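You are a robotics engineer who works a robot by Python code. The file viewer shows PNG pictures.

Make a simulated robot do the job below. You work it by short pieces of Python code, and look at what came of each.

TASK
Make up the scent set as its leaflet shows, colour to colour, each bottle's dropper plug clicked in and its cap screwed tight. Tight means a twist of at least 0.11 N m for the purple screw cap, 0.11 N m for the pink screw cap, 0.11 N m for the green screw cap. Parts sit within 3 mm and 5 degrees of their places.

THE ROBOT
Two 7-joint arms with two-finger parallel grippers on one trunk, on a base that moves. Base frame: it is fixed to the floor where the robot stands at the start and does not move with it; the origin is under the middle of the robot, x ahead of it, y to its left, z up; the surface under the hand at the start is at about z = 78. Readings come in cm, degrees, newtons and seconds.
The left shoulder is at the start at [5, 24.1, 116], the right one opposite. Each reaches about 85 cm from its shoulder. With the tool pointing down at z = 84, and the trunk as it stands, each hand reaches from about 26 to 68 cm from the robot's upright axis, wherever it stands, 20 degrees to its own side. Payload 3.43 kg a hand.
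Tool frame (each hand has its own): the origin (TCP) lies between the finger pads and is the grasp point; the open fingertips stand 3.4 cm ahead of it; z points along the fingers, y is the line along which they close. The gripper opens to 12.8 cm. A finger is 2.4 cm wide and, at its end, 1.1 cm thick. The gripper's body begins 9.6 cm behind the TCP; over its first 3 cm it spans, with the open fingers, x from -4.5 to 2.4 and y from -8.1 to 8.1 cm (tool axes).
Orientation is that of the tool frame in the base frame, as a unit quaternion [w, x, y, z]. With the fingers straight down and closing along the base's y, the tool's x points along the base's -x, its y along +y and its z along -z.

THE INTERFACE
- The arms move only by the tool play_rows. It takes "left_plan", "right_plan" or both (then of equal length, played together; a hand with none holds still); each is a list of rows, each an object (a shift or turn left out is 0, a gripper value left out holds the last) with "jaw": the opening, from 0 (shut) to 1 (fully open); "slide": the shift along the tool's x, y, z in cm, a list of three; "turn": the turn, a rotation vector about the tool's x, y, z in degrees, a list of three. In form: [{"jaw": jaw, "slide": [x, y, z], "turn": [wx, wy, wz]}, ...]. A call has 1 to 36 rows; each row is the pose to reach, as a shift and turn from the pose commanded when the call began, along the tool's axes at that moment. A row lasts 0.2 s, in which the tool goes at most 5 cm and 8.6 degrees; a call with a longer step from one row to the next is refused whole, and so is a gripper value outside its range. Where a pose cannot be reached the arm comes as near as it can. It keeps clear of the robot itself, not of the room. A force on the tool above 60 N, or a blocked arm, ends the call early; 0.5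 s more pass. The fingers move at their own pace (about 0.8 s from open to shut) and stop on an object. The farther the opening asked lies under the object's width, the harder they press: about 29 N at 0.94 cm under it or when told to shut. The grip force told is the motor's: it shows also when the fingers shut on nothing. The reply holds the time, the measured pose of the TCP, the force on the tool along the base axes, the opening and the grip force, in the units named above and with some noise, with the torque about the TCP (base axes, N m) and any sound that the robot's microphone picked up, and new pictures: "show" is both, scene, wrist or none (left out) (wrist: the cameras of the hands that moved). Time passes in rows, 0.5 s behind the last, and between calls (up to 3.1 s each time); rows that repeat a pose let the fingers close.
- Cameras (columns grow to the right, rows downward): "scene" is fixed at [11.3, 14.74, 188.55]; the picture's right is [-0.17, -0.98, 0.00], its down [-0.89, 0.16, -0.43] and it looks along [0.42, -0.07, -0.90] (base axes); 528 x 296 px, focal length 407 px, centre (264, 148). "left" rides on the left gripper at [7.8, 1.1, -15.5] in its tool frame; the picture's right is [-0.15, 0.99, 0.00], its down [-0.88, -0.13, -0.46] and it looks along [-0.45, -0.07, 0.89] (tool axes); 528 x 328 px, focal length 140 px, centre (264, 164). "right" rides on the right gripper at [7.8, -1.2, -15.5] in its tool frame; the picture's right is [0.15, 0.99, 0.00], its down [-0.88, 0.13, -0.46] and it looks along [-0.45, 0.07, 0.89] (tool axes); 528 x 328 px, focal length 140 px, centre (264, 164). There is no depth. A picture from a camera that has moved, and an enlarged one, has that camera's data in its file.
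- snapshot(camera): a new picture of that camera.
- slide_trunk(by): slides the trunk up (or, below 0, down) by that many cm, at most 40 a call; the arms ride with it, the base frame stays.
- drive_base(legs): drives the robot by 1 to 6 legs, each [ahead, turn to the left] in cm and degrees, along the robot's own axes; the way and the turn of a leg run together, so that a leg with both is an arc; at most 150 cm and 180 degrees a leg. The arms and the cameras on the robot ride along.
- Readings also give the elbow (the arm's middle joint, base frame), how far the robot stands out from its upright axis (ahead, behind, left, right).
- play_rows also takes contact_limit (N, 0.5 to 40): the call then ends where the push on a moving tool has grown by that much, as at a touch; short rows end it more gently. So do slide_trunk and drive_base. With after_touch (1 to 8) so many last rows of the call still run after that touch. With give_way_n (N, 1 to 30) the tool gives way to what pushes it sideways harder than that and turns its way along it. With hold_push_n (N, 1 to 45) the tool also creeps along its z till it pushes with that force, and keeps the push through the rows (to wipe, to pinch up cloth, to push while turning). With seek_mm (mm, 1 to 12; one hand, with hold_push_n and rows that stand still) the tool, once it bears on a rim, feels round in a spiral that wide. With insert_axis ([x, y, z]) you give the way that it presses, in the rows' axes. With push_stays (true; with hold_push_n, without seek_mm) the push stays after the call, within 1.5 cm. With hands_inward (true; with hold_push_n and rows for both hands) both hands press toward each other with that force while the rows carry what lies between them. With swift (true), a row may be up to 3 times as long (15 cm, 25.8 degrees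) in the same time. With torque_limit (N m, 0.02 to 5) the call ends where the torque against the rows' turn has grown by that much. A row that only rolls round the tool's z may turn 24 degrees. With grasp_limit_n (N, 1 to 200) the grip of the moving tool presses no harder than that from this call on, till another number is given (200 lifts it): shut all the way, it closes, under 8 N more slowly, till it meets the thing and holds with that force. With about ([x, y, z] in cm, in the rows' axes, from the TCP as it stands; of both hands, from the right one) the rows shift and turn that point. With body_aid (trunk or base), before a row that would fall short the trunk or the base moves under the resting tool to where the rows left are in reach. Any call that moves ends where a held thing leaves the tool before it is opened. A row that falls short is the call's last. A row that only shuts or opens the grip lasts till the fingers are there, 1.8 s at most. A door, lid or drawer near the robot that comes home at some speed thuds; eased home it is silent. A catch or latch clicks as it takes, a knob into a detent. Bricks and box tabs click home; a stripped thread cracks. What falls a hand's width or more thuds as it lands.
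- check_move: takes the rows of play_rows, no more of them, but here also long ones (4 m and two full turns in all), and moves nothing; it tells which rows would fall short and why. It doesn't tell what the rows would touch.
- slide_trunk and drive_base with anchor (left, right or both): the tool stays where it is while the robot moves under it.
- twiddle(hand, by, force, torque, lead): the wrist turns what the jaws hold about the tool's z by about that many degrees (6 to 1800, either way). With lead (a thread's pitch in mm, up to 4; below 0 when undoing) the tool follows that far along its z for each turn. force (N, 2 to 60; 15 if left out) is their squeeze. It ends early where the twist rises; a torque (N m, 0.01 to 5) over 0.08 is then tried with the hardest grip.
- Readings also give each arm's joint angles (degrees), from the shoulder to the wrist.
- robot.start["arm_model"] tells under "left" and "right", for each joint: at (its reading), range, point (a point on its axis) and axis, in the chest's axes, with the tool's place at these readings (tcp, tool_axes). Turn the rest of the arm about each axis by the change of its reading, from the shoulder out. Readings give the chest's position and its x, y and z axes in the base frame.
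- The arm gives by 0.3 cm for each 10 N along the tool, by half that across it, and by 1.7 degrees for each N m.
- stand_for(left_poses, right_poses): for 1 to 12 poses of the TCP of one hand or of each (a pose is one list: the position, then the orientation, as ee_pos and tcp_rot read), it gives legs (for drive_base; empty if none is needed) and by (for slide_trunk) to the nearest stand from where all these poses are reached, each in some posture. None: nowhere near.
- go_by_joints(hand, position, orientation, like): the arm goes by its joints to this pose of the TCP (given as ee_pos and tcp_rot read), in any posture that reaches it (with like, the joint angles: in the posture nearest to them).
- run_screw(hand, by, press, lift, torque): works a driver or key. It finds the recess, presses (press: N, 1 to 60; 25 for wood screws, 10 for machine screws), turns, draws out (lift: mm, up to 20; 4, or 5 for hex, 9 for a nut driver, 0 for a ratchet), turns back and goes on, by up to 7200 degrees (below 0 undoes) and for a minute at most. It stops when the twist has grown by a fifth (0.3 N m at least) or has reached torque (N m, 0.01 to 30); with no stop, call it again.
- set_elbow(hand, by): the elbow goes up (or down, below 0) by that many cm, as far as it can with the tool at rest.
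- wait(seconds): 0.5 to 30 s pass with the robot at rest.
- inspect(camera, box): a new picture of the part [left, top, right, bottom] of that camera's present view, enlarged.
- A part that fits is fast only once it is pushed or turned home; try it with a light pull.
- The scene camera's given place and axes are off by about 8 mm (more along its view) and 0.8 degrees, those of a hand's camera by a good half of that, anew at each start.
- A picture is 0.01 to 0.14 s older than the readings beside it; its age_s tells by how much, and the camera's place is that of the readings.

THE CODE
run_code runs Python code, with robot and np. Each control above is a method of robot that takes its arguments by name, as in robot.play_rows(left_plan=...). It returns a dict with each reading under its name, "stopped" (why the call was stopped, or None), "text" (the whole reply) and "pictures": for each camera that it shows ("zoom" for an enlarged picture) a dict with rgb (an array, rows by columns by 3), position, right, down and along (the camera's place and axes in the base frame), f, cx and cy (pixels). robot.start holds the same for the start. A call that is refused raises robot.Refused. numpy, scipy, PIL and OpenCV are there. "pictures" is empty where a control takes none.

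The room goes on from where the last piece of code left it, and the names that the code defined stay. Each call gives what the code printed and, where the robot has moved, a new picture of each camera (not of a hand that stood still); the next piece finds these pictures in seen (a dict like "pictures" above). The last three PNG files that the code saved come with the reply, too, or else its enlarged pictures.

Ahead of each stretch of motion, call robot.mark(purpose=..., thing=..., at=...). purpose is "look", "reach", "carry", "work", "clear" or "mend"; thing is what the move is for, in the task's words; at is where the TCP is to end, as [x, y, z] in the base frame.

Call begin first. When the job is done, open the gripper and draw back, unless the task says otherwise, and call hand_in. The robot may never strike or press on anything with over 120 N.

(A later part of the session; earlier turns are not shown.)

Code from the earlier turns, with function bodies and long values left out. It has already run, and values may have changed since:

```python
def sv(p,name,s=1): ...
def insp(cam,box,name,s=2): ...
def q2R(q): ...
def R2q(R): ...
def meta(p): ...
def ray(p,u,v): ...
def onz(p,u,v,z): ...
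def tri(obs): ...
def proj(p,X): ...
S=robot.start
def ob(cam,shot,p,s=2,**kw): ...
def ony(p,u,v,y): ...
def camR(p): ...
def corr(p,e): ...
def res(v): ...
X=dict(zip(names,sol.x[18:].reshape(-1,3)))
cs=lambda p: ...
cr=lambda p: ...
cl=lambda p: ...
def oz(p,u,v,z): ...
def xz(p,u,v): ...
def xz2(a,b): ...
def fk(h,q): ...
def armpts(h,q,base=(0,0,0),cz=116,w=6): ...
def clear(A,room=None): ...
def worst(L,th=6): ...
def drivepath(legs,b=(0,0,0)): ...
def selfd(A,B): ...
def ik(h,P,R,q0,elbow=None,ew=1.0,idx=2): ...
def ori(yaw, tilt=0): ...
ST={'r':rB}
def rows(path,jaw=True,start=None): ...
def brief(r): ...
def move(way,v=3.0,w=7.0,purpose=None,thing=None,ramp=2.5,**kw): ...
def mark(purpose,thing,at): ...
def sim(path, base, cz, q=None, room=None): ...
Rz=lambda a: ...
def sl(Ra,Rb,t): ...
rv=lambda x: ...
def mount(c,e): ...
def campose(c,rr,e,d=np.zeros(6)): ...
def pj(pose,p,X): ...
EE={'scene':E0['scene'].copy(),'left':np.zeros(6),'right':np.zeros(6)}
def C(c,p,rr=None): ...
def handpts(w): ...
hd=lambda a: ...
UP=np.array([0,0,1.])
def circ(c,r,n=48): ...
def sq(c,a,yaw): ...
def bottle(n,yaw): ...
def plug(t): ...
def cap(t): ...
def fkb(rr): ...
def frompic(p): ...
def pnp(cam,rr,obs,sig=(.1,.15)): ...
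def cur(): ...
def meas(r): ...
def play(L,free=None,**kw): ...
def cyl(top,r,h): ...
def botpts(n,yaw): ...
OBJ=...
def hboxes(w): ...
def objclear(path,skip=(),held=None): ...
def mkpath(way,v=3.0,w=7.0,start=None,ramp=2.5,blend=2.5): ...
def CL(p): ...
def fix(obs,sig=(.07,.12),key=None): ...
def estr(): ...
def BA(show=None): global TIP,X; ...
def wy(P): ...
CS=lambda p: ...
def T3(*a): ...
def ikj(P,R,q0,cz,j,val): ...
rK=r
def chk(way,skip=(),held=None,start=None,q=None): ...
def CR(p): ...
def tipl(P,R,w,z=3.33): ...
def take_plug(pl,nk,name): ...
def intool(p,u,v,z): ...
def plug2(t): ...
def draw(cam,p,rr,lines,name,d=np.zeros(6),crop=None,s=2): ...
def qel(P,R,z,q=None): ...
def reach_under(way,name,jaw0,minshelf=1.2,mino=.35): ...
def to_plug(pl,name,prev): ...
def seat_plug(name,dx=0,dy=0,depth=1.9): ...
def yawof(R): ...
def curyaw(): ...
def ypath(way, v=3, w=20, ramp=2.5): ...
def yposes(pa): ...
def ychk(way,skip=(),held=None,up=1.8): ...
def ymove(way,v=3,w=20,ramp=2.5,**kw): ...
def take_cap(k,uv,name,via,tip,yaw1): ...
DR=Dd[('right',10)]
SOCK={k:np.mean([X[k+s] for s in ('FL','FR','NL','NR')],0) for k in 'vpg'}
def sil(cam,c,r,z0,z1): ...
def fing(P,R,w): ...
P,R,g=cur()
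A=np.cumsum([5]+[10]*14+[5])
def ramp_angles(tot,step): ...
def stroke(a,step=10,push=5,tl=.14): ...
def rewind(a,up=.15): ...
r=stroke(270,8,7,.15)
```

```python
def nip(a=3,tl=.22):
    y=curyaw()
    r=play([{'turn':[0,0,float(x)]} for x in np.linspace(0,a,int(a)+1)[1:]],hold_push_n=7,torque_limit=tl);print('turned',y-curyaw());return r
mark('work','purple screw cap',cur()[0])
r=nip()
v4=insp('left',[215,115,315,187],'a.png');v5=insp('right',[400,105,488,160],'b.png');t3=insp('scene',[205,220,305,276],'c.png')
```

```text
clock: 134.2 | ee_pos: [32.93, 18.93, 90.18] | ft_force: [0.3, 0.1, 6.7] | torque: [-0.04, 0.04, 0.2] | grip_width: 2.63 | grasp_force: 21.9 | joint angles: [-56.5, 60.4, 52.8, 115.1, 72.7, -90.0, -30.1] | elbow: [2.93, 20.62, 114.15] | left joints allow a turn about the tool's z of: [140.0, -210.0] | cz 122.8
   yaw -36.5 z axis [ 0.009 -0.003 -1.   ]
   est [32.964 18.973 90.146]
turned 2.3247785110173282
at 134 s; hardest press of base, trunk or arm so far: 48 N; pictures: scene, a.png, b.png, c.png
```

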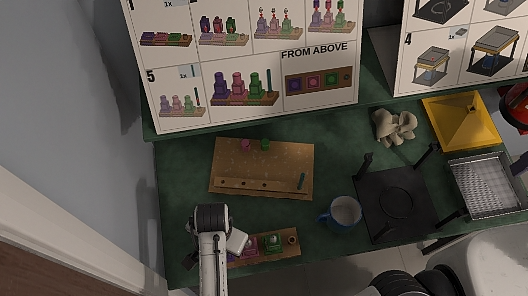

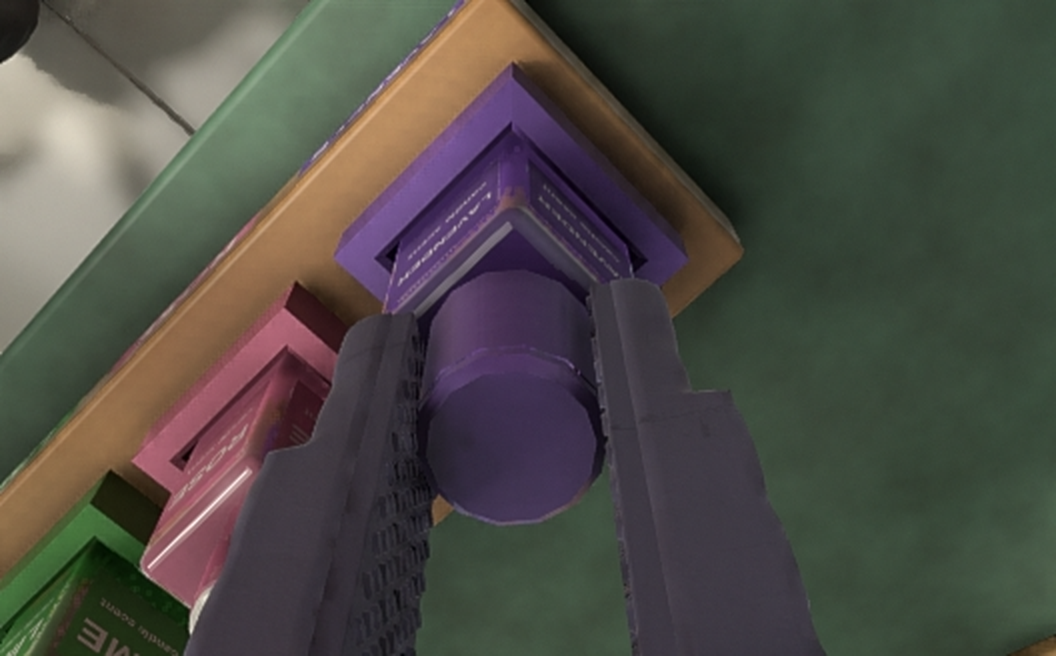

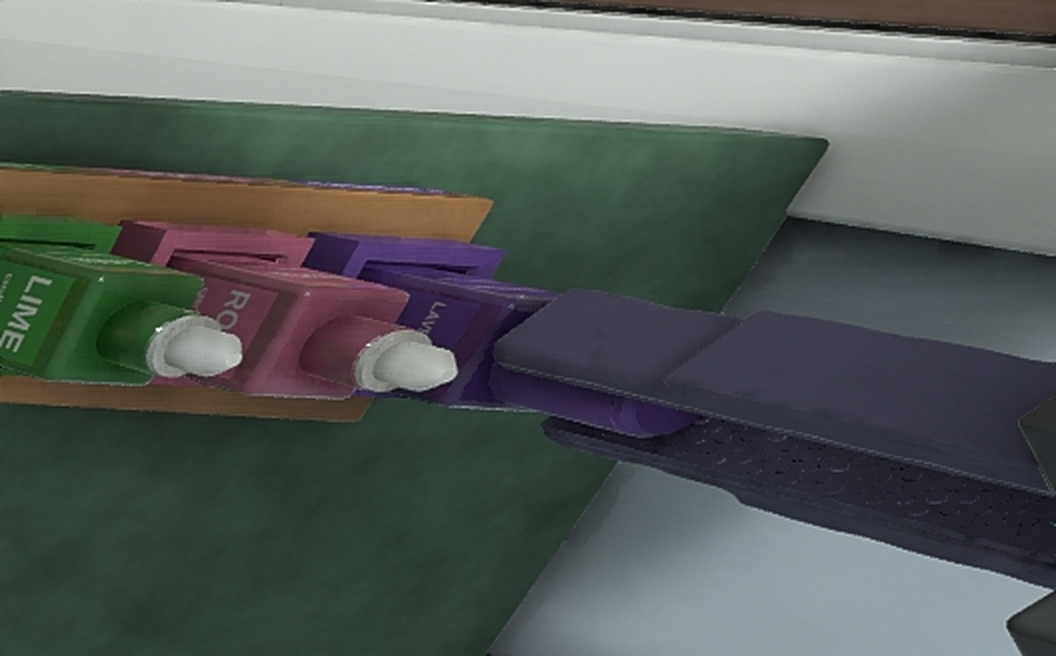

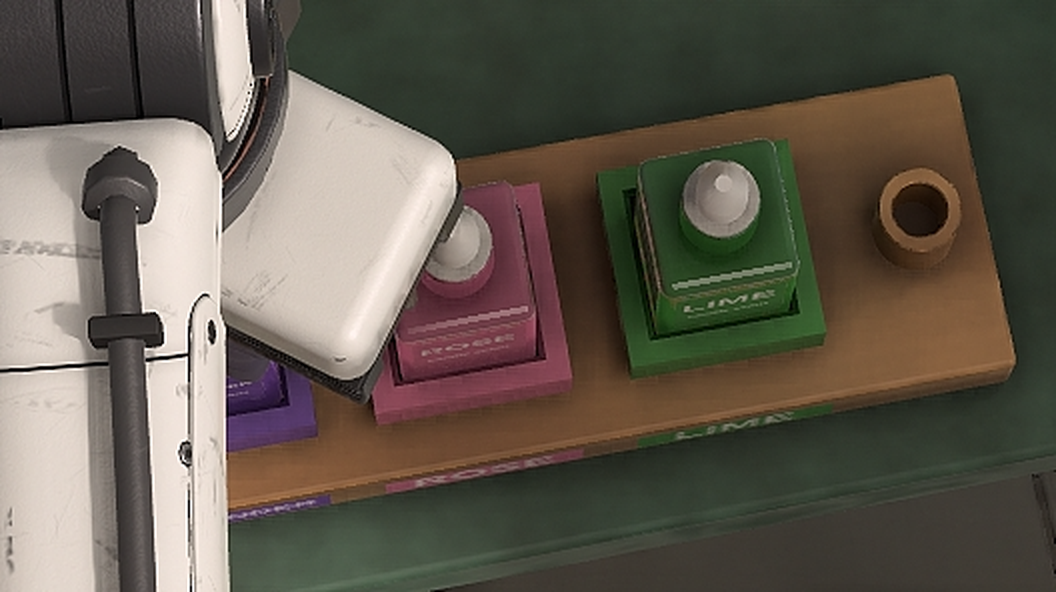

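```python
def edgeyaw(cam,a,b,z): 
    d=oz(cam,*b,z)-oz(cam,*a,z);return (np.degrees(np.arctan2(d[1],d[0]))+45)%90-45
c=CL(v4)
print('socket',edgeyaw(c,(334,262),(511,82),81.8),edgeyaw(c,(511,82),(688,258),81.8))
print('bottle',edgeyaw(c,(407,311),(510,224),85.8),edgeyaw(c,(520,212),(605,283),85.7))
draw('left',v4,estr(),[sq(np.r_[SOCK['v'][:2],85.75],3.3,-5)],'a.png',crop=1,s=4)
```

```text
socket -0.422481347725153 0.43931561018830223
bottle -4.260942399719113 4.1716516209423276
at 134 s; hardest press of base, trunk or arm so far: 48 N; pictures: a.png
```

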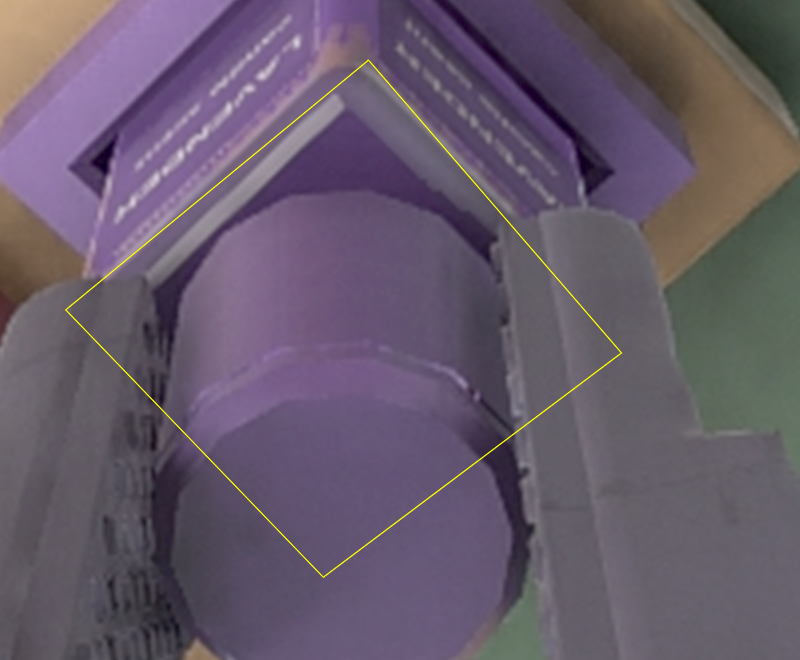

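```python
def leave_cap(name,k,sk,back=2):
    P,R,g=cur();mark('clear',name,P+.15*UP)
    play([{'turn':[0,0,-back],'slide':[0,0,-.15]},{'turn':[0,0,-back],'slide':[0,0,-.15]},{'turn':[0,0,-back],'slide':[0,0,-.15],'jaw':4.6/12.8}],free=False)
    OBJ[k]=cyl(np.r_[SOCK[sk][:2],89.45],1.42,3.45)
def to_cap(k,name,yaw):
    P,R,g=cur();Pg=X[k]+.92*UP;Rg=ori(yaw);mark('reach',name,Pg)
    r=robot.set_elbow(hand='left',by=float(104-ST['r']['left_elbow'][2]));ST['r']=r;brief(r)
    pre=Pg-4*hd(yaw)+.8*UP
    way1=[(P+4.8*UP,R),(P+[7,0,4.2],Rg),(np.array([45,.6*P[1]+.4*pre[1],85]),Rg)]
    s,o=chk(way1,q=qel(P,R,r['left_elbow'][2]+1));assert s[0].get('shelf',9)>1.5 and min(o.values())>.6
    r=move(way1,3)
    P,R,g=cur();way2=[(P+(pre-P)*[.3,.3,.8],Rg),(pre,Rg),(Pg,Rg)]
    s,o=chk(way2,q=qel(P,R,r['left_elbow'][2]+1.8));assert s[0].get('shelf',9)>1.3 and s[3][2]<114 and min(o.values())>.5
    return move(way2,2.8)
t1=robot.inspect(camera='scene',box=[220,125,308,175])['pictures']['zoom']
def hue(p,Xp):
    u,v=pj(campose('scene',S,EE['scene']),p,Xp).astype(int);return p['rgb'][v-8:v+8,u-8:u+8].reshape(-1,3).mean(0)
print(hue(t1,X['capP']),hue(t1,X['capG']))
leave_cap('purple screw cap','cV','v')
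r=to_cap('capP','pink screw cap',-30)
v1=insp('left',[215,125,315,187],'a.png');v2=insp('right',[345,165,433,220],'c.png')
```

```text
[131.977  68.941  83.848] [46.805 84.164 40.434]
clock: 135.3 | ee_pos: [32.81, 18.94, 90.02] | ft_force: [0.2, -0.1, 0.3] | mean force: [-0.2, 0.37, 1.73] | torque: [0.0, 0.03, 0.03] | grip_width: 4.64 | grasp_force: 0.1 | joint angles: [-54.8, 59.4, 52.1, 115.3, 71.8, -90.9, -29.1] | elbow: [2.55, 20.41, 113.53] | left joints allow a turn about the tool's z of: [140.0, -210.0] | cz 122.74
   yaw -35.0 z axis [ 0.008 -0.002 -1.   ]
   est [32.896 18.963 90.08 ]
clock: 136.5 | ee_pos: [32.85, 18.94, 90.05] | ft_force: [0.1, -0.3, -0.7] | torque: [-0.02, -0.01, -0.02] | grip_width: 4.64 | grasp_force: 0.0 | joint angles: [-28.4, 45.0, 45.5, 115.2, 56.6, -110.8, -38.9] | elbow: [4.57, 15.45, 103.71] | cz 122.78
   yaw -35.0 z axis [ 0.008 -0.002 -1.   ]
{'shelf': 4.2, 'table': 3.6, 'rack': 4.9} 0.0 [ -1.  55.   7.  96.  56. -98. -23.] [ 15.2  17.3 105.4] {'V': 1.4, 'P': 1.7, 'pV': 1.5, 'pP': 2.2, 'cV': 0.9}
clock: 138.9 | ee_pos: [45.06, 15.36, 84.84] | ft_force: [0.3, 0.9, -0.7] | torque: [-0.03, 0.02, 0.02] | grip_width: 4.64 | grasp_force: 0.0 | joint angles: [0.2, 70.8, -8.6, 95.1, 70.2, -84.0, -16.7] | elbow: [15.84, 20.51, 112.42] | left joints allow a turn about the tool's z of: [150.0, -210.0] | cz 122.96
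   yaw -29.9 z axis [-0.005 -0.005 -1.   ]
   est [45.018 15.436 84.942]
{'shelf': 2.9, 'table': 1.7} 0.0 [ 51.  38. -35.  50.  50. -90. -28.] [ 33.2   8.  108.2] {'capP': 0.9, 'capG': 0.7}
clock: 141.4 | ee_pos: [63.35, 8.3, 83.1] | ft_force: [0.1, 1.0, -0.8] | torque: [0.02, 0.03, 0.02] | grip_width: 4.64 | grasp_force: 0.1 | joint angles: [50.6, 36.7, -32.2, 48.4, 47.0, -90.3, -28.8] | elbow: [33.27, 7.2, 107.84] | left joints allow a turn about the tool's z of: [150.0, -220.0] | cz 122.95
   yaw -29.9 z axis [-0.005  0.003 -1.   ]
   est [63.283  8.278 83.086]
at 141 s; hardest press of base, trunk or arm so far: 48 N; pictures: scene, left, a.png, c.png
```

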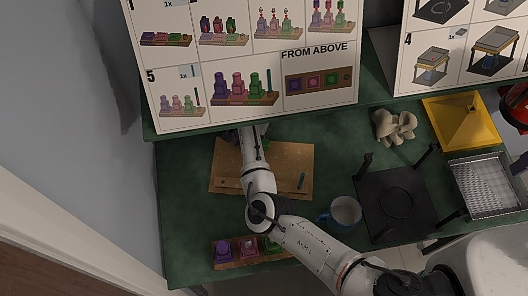

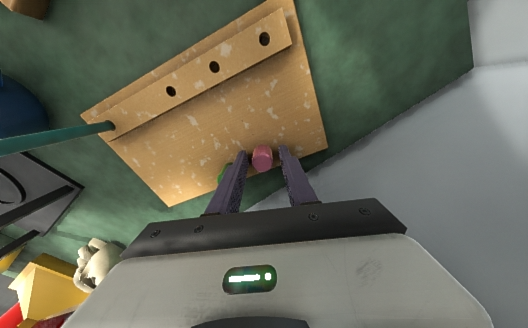

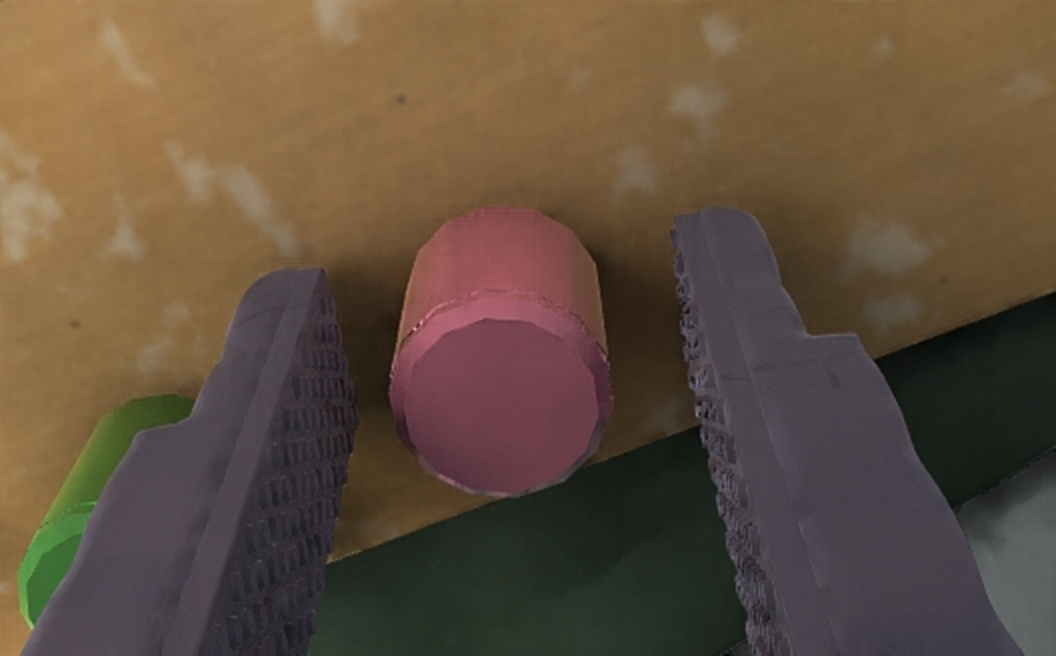

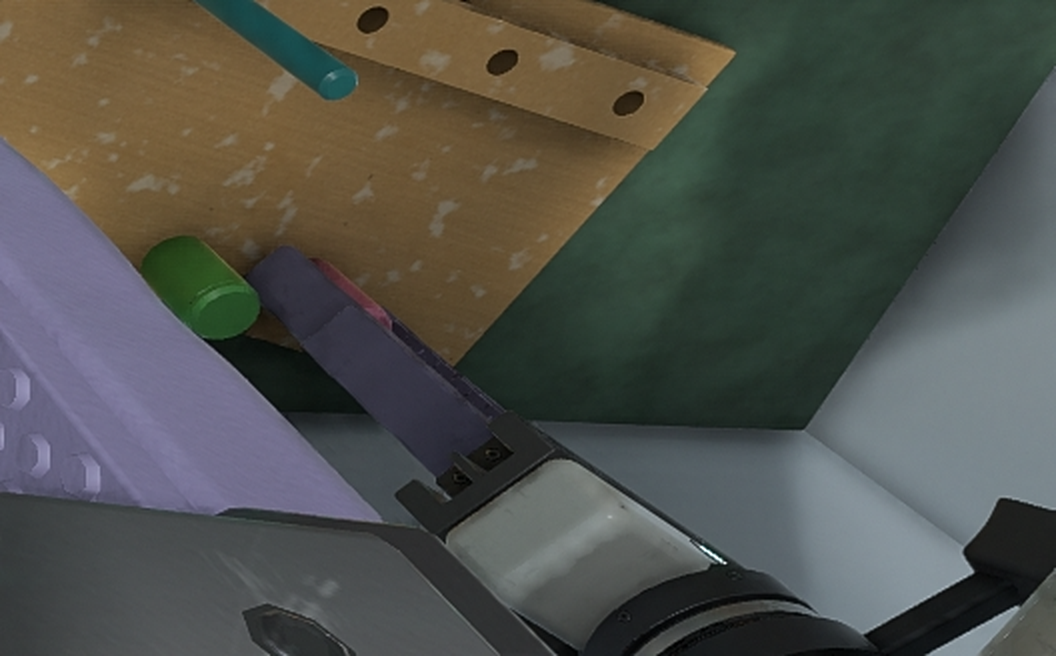

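```python
print('axis check',intool(v4,512,448,.78))
def take_cap(k,uv,name,via,tip,yaw1):
    t=intool(v1,*uv,.92)+[.07,0,0];print('cap in tool',t);assert np.linalg.norm(t[:2])<.5
    P,R,g=cur();ST['est']=(X[k]-R@t,R);P,R,g=cur();sh=[float(t[0]),float(t[1]),0];P1=P+R@sh;Rp=ori(yaw1)
    Ph=tip+(0.7+3.45+.92)*UP
    way=[(P1+[-.3,0,1.9],R)]+[(np.r_[v,P1[2]+2.0],R) for v in via]+[(Ph+[6,-.3,.4],sl(R,Rp,.7)),(Ph,Rp),(Ph-1.5*UP,Rp)]
    s,o=chk(way,(k,),(OBJ[k]-P1)@R,start=(P1,R,2.7),q=qel(P,R,ST['r']['left_elbow'][2]+1))
    assert s[0].get('shelf',9)>1.2 and s[0].get('handle',9)>2 and min([v for n,v in o.items() if not n.startswith('held')],default=9)>.5
    mark('reach',name,P1)
    r=play([{'slide':sh,'jaw':3.6/12.8},{'slide':sh,'jaw':1.9/12.8}]);assert 2.3<r['left_grip_width']<3
    mark('carry',name,way[-1][0]);OBJ.pop(k)
    P,R,g=cur();path=mkpath(way[:-1],2.8,8)+[(Ph-z*UP,Rp,g) for z in (.3,.8,1.3,1.5)];L=rows(path,False)
    c=robot.check_move(left_plan=L);assert 'every row' in c['text'],c['text']
    return play(L)
TIPP=np.array([32.90,12.61,89.17])
r=take_cap('capP',(501,405),'pink screw cap',[(45.3,11)],TIPP,0)
v1=insp('left',[205,110,325,187],'a.png');v2=insp('right',[390,105,478,160],'c.png')
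```

```text
axis check [-0.157 -0.019  0.78 ]
cap in tool [-0.013 -0.116  0.92 ]
{'shelf': 1.7, 'table': 2.2, 'rack': 5.5} 0.0 [ 17. 118. -51. 127.  95. -49.  24.] [ 11.2  20.1 135.7] {'P': 1.8, 'held-P': 1.0, 'capG': 1.6, 'pP': 0.6, 'held-pP': 0.6, 'cV': 2.4}
clock: 142.2 | ee_pos: [63.19, 8.12, 82.96] | ft_force: [0.9, 0.0, 0.5] | torque: [-0.01, -0.02, 0.0] | grip_width: 2.62 | grasp_force: 22.7 | joint angles: [50.5, 36.7, -32.2, 48.5, 46.9, -90.2, -28.6] | elbow: [33.39, 7.35, 107.98] | left joints allow a turn about the tool's z of: [150.0, -220.0] | cz 122.95
   yaw -29.9 z axis [-0.003  0.005 -1.   ]
   est [63.228  8.254 83.073]
clock: 146.6 | ee_pos: [32.83, 12.73, 92.57] | ft_force: [-0.6, 0.2, -0.1] | torque: [-0.02, 0.0, 0.0] | grip_width: 2.62 | grasp_force: 22.8 | joint angles: [-43.3, 57.4, 46.1, 126.6, 70.1, -101.7, 17.0] | elbow: [4.07, 19.59, 110.64] | left joints allow a turn about the tool's z of: [190.0, -160.0] | cz 122.98
   yaw 0.2 z axis [ 0.002 -0.006 -1.   ]
   est [32.872 12.67  92.654]
at 147 s; hardest press of base, trunk or arm so far: 48 N; pictures: scene, left, a.png, c.png
```

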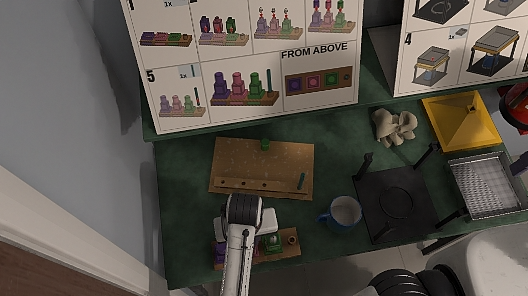

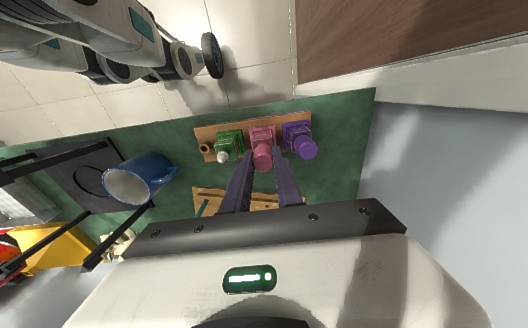

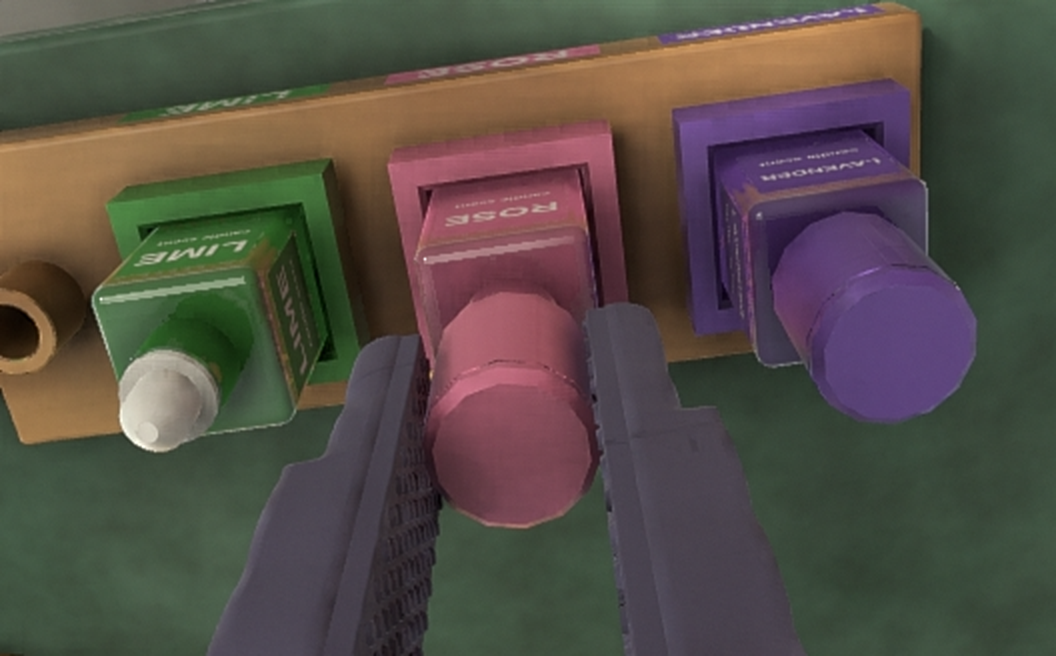

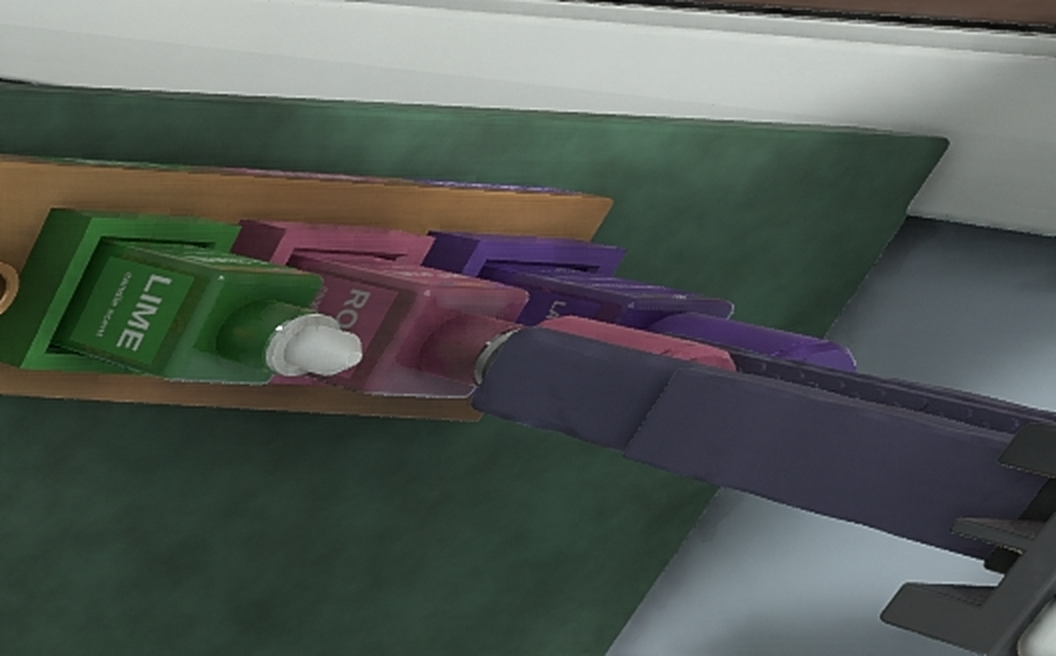

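```python
fix([(v1,'gNL',(322,175)),(v1,'gNR',(106,205)),(v1,'pNR',(387,166)),(v1,'pNL',(612,135)),(v1,'vNR',(679,124)),(v1,'vNL',(909,91)),(v1,'vFR',(699,334))],sig=(.12,.2))
P,R,g=cur();print(P,R[:,2])
ct=intool(v1,513,455,.92);cb=P+R@(ct+[0,0,3.45]);print('cap in tool',ct,cb,cb-TIPP)
def cap(t): return [circ(t,1.2),circ(t-.25*UP,1.4),circ(t-3.45*UP,1.4)]
print('green tip',oz(CL(v1),147,433,89.17),'purple cap',oz(CL(v1),898,352,89.42))
nb=np.r_[TIPP[:2],85.85]
draw('left',v1,estr(),cap(P+R@ct)+[sq(nb-.1*UP,3.3,-.5),circ(nb,.92)],'a.png',crop=1,s=5)
draw('right',v2,rK,sil(CR(v2),cb,1.4,cb[2],cb[2]+3.3)+sil(CR(v2),nb,.92,85.85,87.5)+[circ(TIPP-1.42*UP,.9)],'b.png',DR,crop=1,s=5)
```

```text
pnp [-0.007 -0.    -0.122  0.062 -0.03  -0.05 ] [-0.  -0.3  0.7  1.3  1.  -0.8 -1.1 -1.5 -0.1 -0.3  0.5  0.4 -2.9  1.6 -0.1 -0.  -1.   0.3 -0.1 -0.2]
[32.864 12.669 92.532] [ 0.002 -0.002 -1.   ]
cap in tool [-0.117 -0.014  0.92 ] [32.988 12.647 88.163] [ 0.088  0.037 -1.007]
green tip [32.804  6.164 89.17 ] purple cap [33.11  19.094 89.42 ]
at 147 s; hardest press of base, trunk or arm so far: 48 N; pictures: a.png, b.png
```

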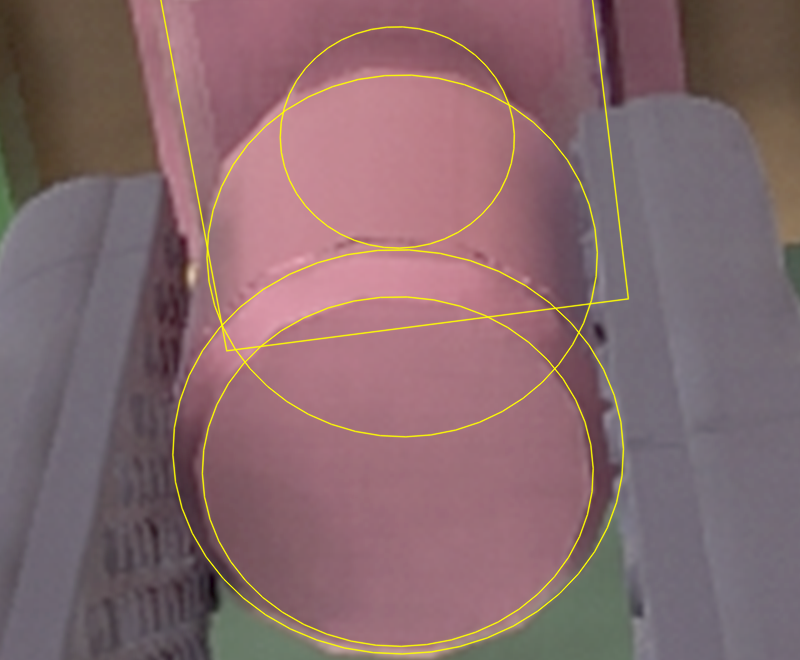

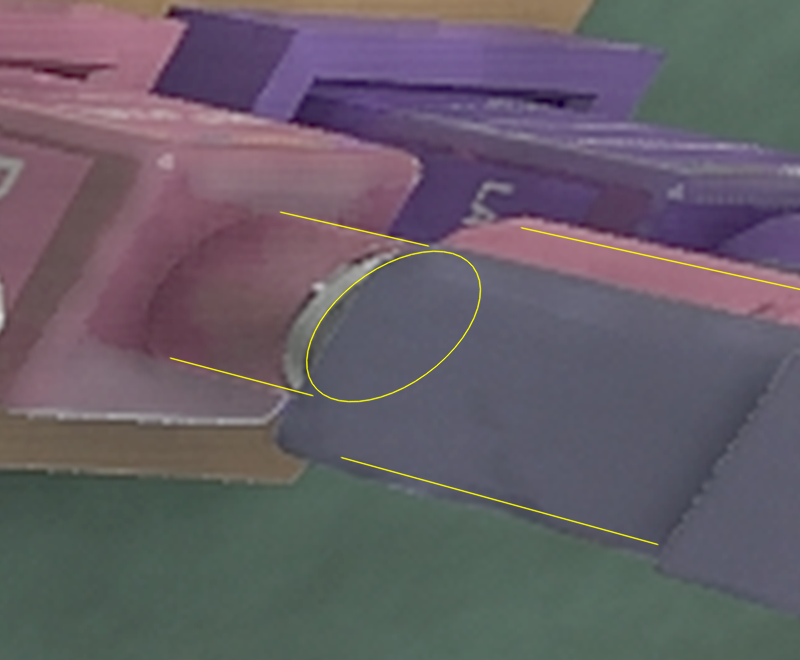

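```python
def set_cap(name,dx,dy):
    P,R,g=cur();P1=P+[dx,dy,0];mark('carry',name,P1-1.5*UP)
    r=play(rows([(P1-z*UP,R,g) for z in (.1,.35,.7,1.05,1.4,1.7,1.95)],False),contact_limit=4);print('drop',P-cur()[0],fkb(r)[0])
set_cap('pink screw cap',.04,-.03)
mark('work','pink screw cap',np.r_[TIPP[:2],90.2])
r=stroke(180,13,4,.14)
v1=insp('left',[205,110,325,187],'a.png');v2=insp('right',[390,105,478,160],'c.png')
```

```text
clock: 148.8 | ee_pos: [32.99, 12.61, 90.88] | ft_force: [0.5, -1.0, 0.9] | torque: [0.04, 0.04, 0.01] | grip_width: 2.62 | grasp_force: 23.4 | joint angles: [-43.5, 56.9, 43.2, 125.8, 68.0, -99.2, 16.6] | elbow: [3.96, 19.61, 110.6] | left joints allow a turn about the tool's z of: [190.0, -160.0] | stopped in row 7 (left hand): the force on the tool changed by as much as was asked; the commanded pose now lies on the row's line, as far along as the tool got | cz 122.98
   yaw 0.1 z axis [ 0.002 -0.004 -1.   ]
   est [32.905 12.601 90.889]
drop [-0.04   0.069  1.643] [32.942 12.723 84.073]
clock: 152.5 | ee_pos: [32.86, 12.63, 90.79] | ft_force: [-1.2, 0.4, 3.3] | torque: [0.01, 0.07, 0.02] | grip_width: 2.62 | grasp_force: 23.7 | joint angles: [-58.7, 64.2, 50.4, 125.7, 73.0, -89.0, -159.9] | elbow: [4.27, 21.11, 115.42] | left joints allow a turn about the tool's z of: [10.0, -340.0] | cz 122.98
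   yaw 179.8 z axis [ 0.002  0.002 -1.   ]
   est [32.913 12.615 90.746]
turned 180.2 drop [-0.009 -0.014  0.143] [32.974 12.731 83.911]
at 152 s; hardest press of base, trunk or arm so far: 48 N; pictures: scene, left, a.png, c.png
```

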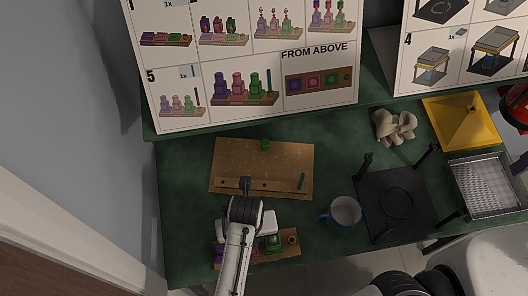

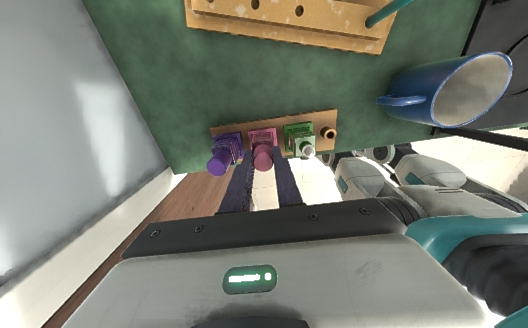

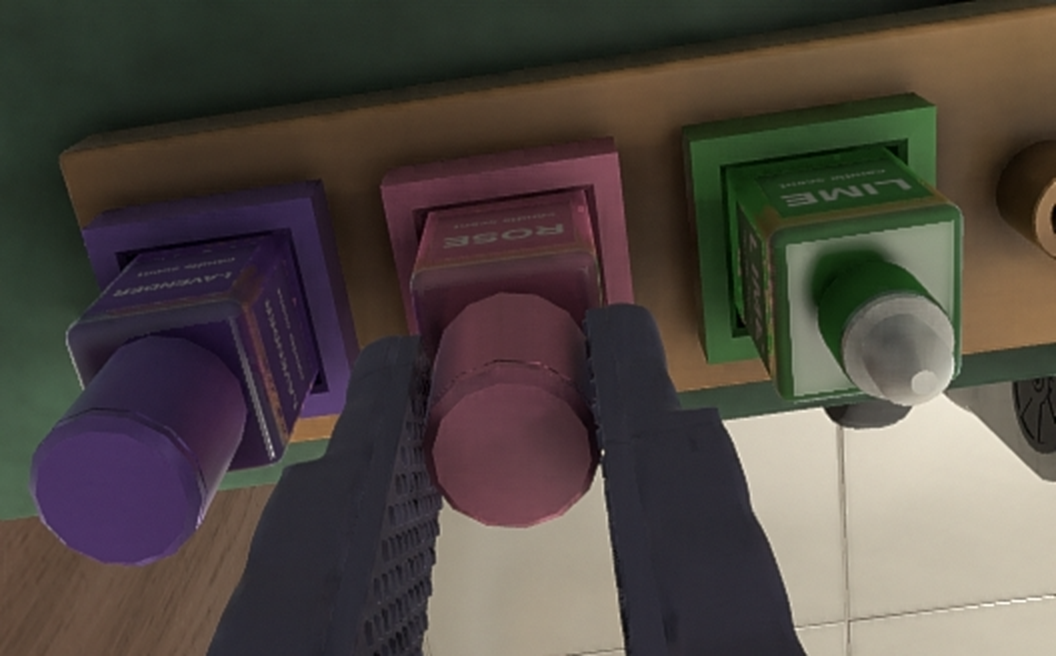

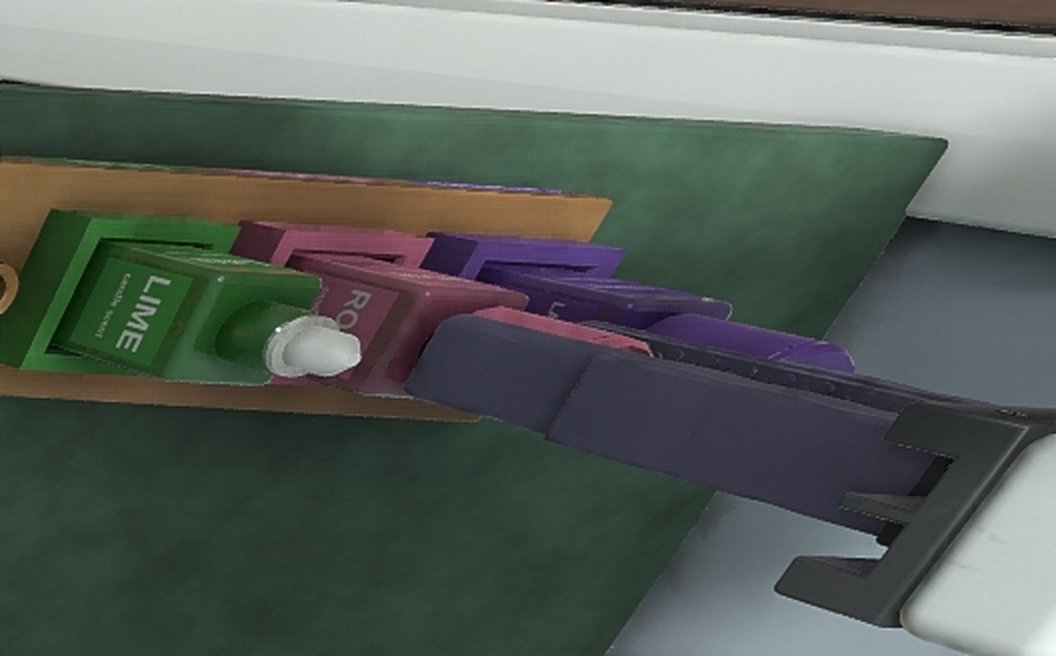

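```python
mark('work','pink screw cap',np.r_[TIPP[:2],90.2])
rewind(320,.12)
r=stroke(320,10.5,5,.14)
if not r['stopped']:
    rewind(320)
    r=stroke(272,8,7,.15)
if r['stopped'] and 'torque' in r['stopped']: r=nip()
v1=insp('left',[205,110,325,187],'a.png');v2=insp('right',[390,105,478,160],'c.png')
```

```text
clock: 157.3 | ee_pos: [32.97, 12.71, 90.72] | ft_force: [-0.4, 0.6, -0.2] | torque: [0.0, 0.04, 0.01] | grip_width: 2.61 | grasp_force: 22.9 | joint angles: [-37.0, 52.9, 40.5, 125.5, 64.5, -104.2, 154.0] | elbow: [4.04, 17.99, 107.94] | left joints allow a turn about the tool's z of: [330.0, -20.0] | cz 123.01
   yaw 139.9 z axis [-0.004  0.001 -1.   ]
   est [32.942 12.662 90.793]
clock: 164.1 | ee_pos: [32.89, 12.59, 90.47] | ft_force: [0.2, -0.8, 2.0] | torque: [0.0, 0.11, 0.01] | grip_width: 2.61 | grasp_force: 22.8 | joint angles: [-62.9, 65.7, 52.2, 125.5, 73.6, -86.2, -159.0] | elbow: [4.27, 21.44, 116.72] | left joints allow a turn about the tool's z of: [10.0, -340.0] | cz 123.0
   yaw -180.0 z axis [ 0.002  0.006 -1.   ]
   est [32.919 12.619 90.475]
turned 319.8 drop [0.023 0.044 0.318] [32.951 12.767 83.55 ]
clock: 168.7 | ee_pos: [32.91, 12.69, 90.46] | ft_force: [0.2, -0.6, -0.1] | torque: [0.02, -0.01, -0.01] | grip_width: 2.66 | grasp_force: 23.9 | joint angles: [-39.1, 54.2, 40.7, 125.3, 65.2, -102.1, 154.6] | elbow: [3.49, 18.52, 108.53] | left joints allow a turn about the tool's z of: [330.0, -20.0] | cz 123.0
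   yaw 139.8 z axis [-0.003 -0.001 -1.   ]
   est [32.914 12.654 90.542]
clock: 175.1 | ee_pos: [32.89, 12.64, 90.22] | ft_force: [-0.5, -0.3, 0.2] | torque: [-0.02, -0.03, 0.02] | grip_width: 2.68 | grasp_force: 24.0 | joint angles: [-57.9, 63.8, 49.0, 125.2, 72.5, -88.6, -53.2] | elbow: [4.1, 21.01, 115.35] | left joints allow a turn about the tool's z of: [120.0, -230.0] | stopped in row 29 (left hand): the torque grew by the amount asked; the commanded pose is now the measured one | cz 122.99
   yaw -73.0 z axis [ 0.002 -0.004 -1.   ]
   est [32.884 12.588 90.301]
turned 212.8 drop [0.03  0.066 0.241] [32.916 12.756 83.383]
clock: 175.9 | ee_pos: [32.9, 12.64, 90.21] | ft_force: [-0.6, 1.1, 7.3] | torque: [0.03, 0.07, 0.21] | grip_width: 2.68 | grasp_force: 23.7 | joint angles: [-58.0, 64.0, 48.9, 125.2, 72.4, -88.4, -55.4] | elbow: [4.34, 21.07, 115.26] | left joints allow a turn about the tool's z of: [110.0, -240.0] | cz 123.01
   yaw -75.4 z axis [-0.002 -0.003 -1.   ]
   est [32.929 12.594 90.247]
turned 2.422038366796585
at 176 s; hardest press of base, trunk or arm so far: 48 N; pictures: scene, left, a.png, c.png
```

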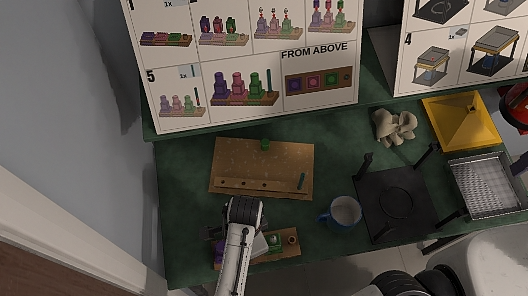

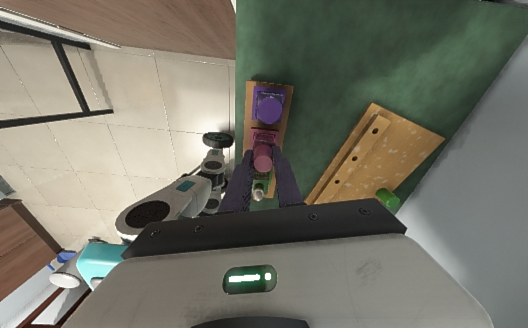

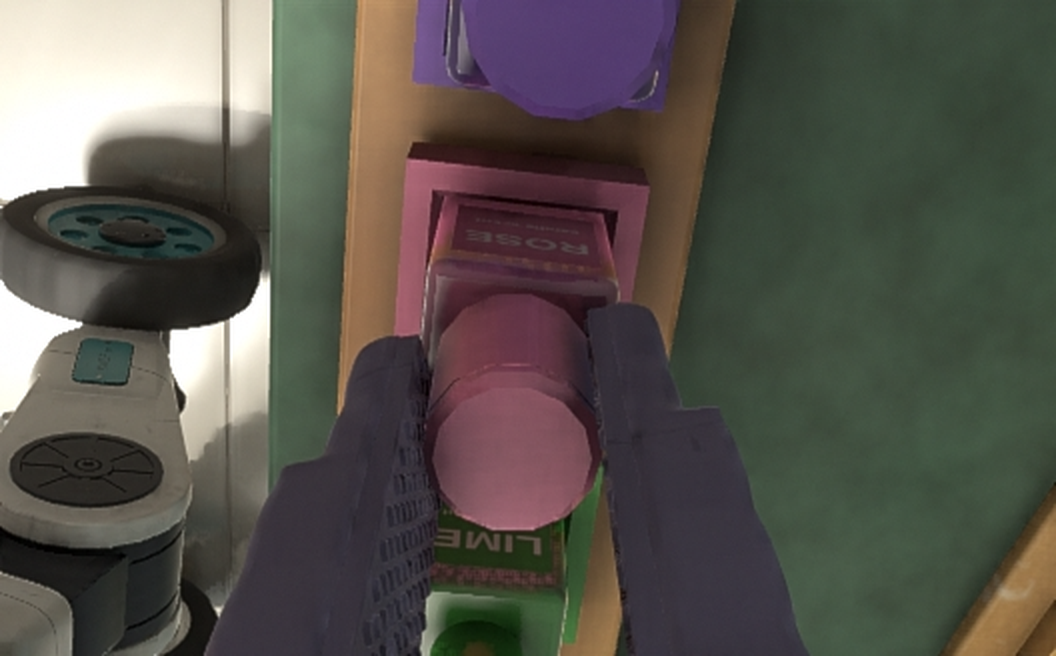

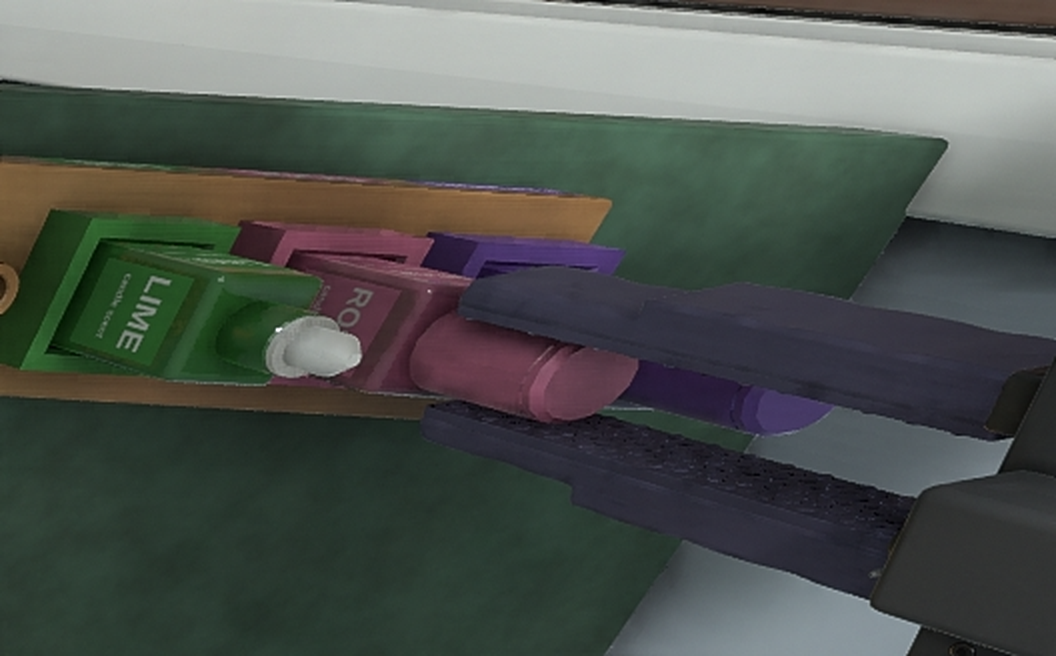

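```python
leave_cap('pink screw cap','cP','p',2.3)
r=to_cap('capG','green screw cap',-30)
v1=insp('left',[215,125,315,187],'a.png')
```

```text
clock: 177.2 | ee_pos: [32.98, 12.65, 90.05] | ft_force: [-0.2, -0.8, -0.2] | mean force: [-0.62, -0.64, 3.03] | torque: [-0.05, -0.01, -0.02] | grip_width: 4.57 | grasp_force: 0.1 | joint angles: [-56.0, 63.3, 47.5, 125.1, 71.7, -89.3, -54.1] | elbow: [4.26, 21.14, 115.01] | left joints allow a turn about the tool's z of: [120.0, -240.0] | cz 122.99
   yaw -73.7 z axis [-0.001 -0.002 -1.   ]
   est [32.968 12.605 90.105]
clock: 178.5 | ee_pos: [32.92, 12.73, 90.06] | ft_force: [0.0, 0.1, 0.1] | torque: [0.03, 0.02, 0.03] | grip_width: 4.57 | grasp_force: 0.0 | joint angles: [-28.1, 45.1, 38.2, 125.1, 57.6, -111.8, -65.0] | elbow: [4.75, 15.63, 103.7] | cz 122.97
   yaw -73.7 z axis [-0.001 -0.002 -1.   ]
{'shelf': 4.2, 'table': 3.6, 'rack': 4.9} 0.0 [   2.   50.    3.  104.   52. -103.  -15.] [ 16.1  15.3 103. ] {'P': 1.3, 'pP': 1.6, 'cP': 0.8}
clock: 181.7 | ee_pos: [44.76, 9.3, 85.06] | ft_force: [-0.1, 0.1, -0.5] | torque: [0.01, -0.02, 0.01] | grip_width: 4.57 | grasp_force: 0.0 | joint angles: [5.1, 67.1, -13.8, 103.7, 66.0, -88.0, -6.5] | elbow: [16.48, 19.64, 110.69] | left joints allow a turn about the tool's z of: [170.0, -200.0] | cz 122.88
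   yaw -30.0 z axis [-0.003 -0.003 -1.   ]
   est [44.879  9.327 85.031]
{'shelf': 3.0, 'table': 1.7, 'stick': 4.7} 0.0 [ 48.  37. -37.  60.  50. -92. -17.] [ 32.7   7.5 106.9] {'capG': 0.9}
clock: 183.9 | ee_pos: [62.3, 2.56, 83.16] | ft_force: [0.8, -0.1, -0.8] | torque: [-0.01, -0.03, -0.02] | grip_width: 4.57 | grasp_force: 0.0 | joint angles: [47.0, 35.6, -33.7, 59.5, 47.6, -93.1, -19.2] | elbow: [32.62, 7.03, 106.43] | left joints allow a turn about the tool's z of: [160.0, -230.0] | cz 122.88
   yaw -30.0 z axis [-0.001 -0.002 -1.   ]
   est [62.313  2.519 83.116]
at 184 s; hardest press of base, trunk or arm so far: 48 N; pictures: scene, left, a.png
```

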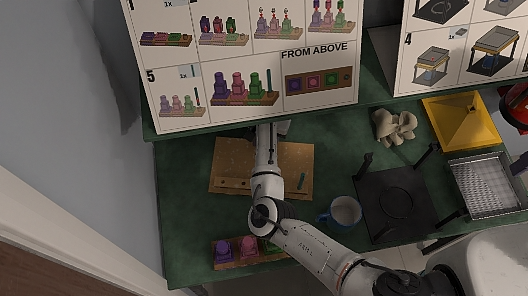

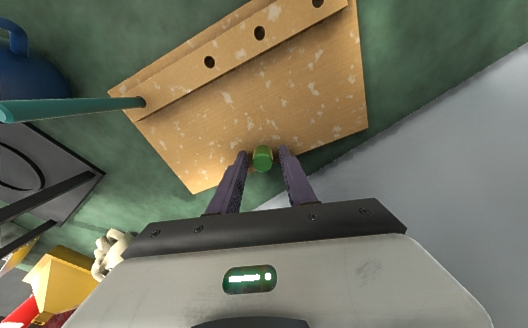

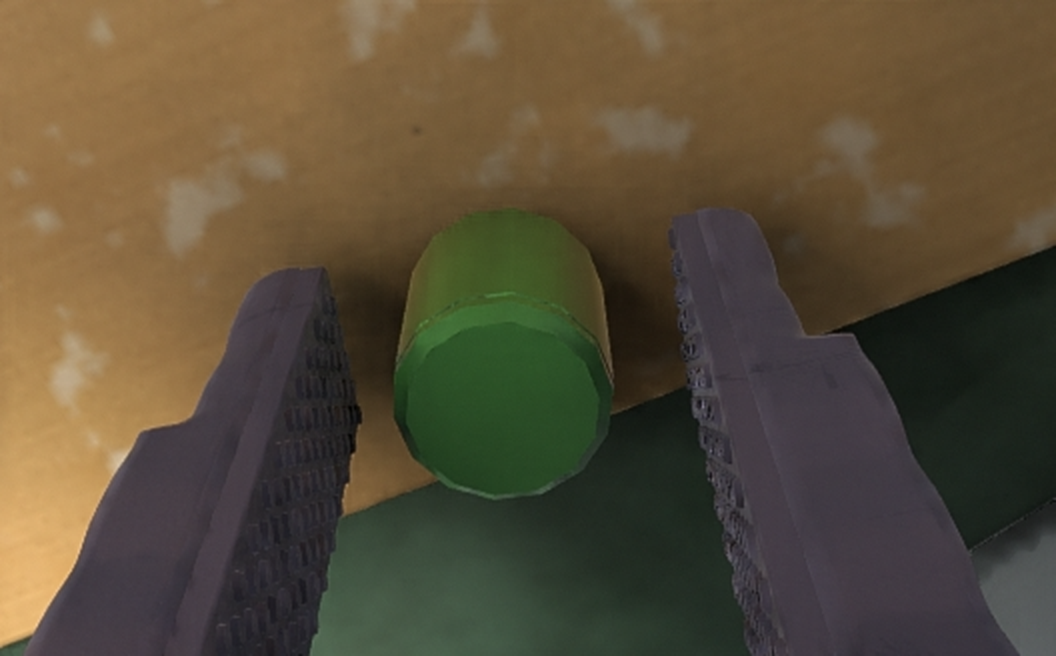

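```python
TIPG=np.array([32.80,6.22,89.17])
r=take_cap('capG',(502.5,408),'green screw cap',[(45.3,5)],TIPG,0)
v1=insp('left',[215,105,335,182],'a.png');v2=insp('right',[380,105,468,160],'c.png')
```

```text
cap in tool [-0.057 -0.104  0.92 ]
{'shelf': 2.1, 'table': 2.2, 'rack': 5.4, 'stick': 4.4} 0.0 [ 15. 112. -43. 135.  86. -57.  41.] [ 12.7  21.2 133. ] {'G': 1.8, 'held-G': 1.0, 'pG': 0.6, 'held-pG': 0.7, 'cP': 2.4}
clock: 184.6 | ee_pos: [62.36, 2.54, 83.08] | ft_force: [-0.2, -0.2, 0.7] | torque: [0.02, 0.0, 0.01] | grip_width: 2.7 | grasp_force: 24.0 | joint angles: [47.0, 35.5, -33.7, 59.6, 47.5, -93.1, -19.0] | elbow: [32.77, 6.68, 106.5] | left joints allow a turn about the tool's z of: [160.0, -230.0] | cz 122.88
   yaw -30.0 z axis [-0.001 -0.002 -1.   ]
   est [62.329  2.485 83.077]
clock: 189.0 | ee_pos: [32.76, 6.12, 92.71] | ft_force: [-0.1, -0.7, 0.0] | torque: [0.01, 0.02, 0.01] | grip_width: 2.7 | grasp_force: 23.7 | joint angles: [-41.7, 64.3, 37.4, 135.2, 71.5, -98.3, 33.1] | elbow: [6.75, 20.87, 112.72] | left joints allow a turn about the tool's z of: [200.0, -140.0] | cz 122.84
   yaw 0.2 z axis [ 0.002  0.    -1.   ]
   est [32.784  6.173 92.723]
at 189 s; hardest press of base, trunk or arm so far: 48 N; pictures: scene, left, a.png, c.png
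```

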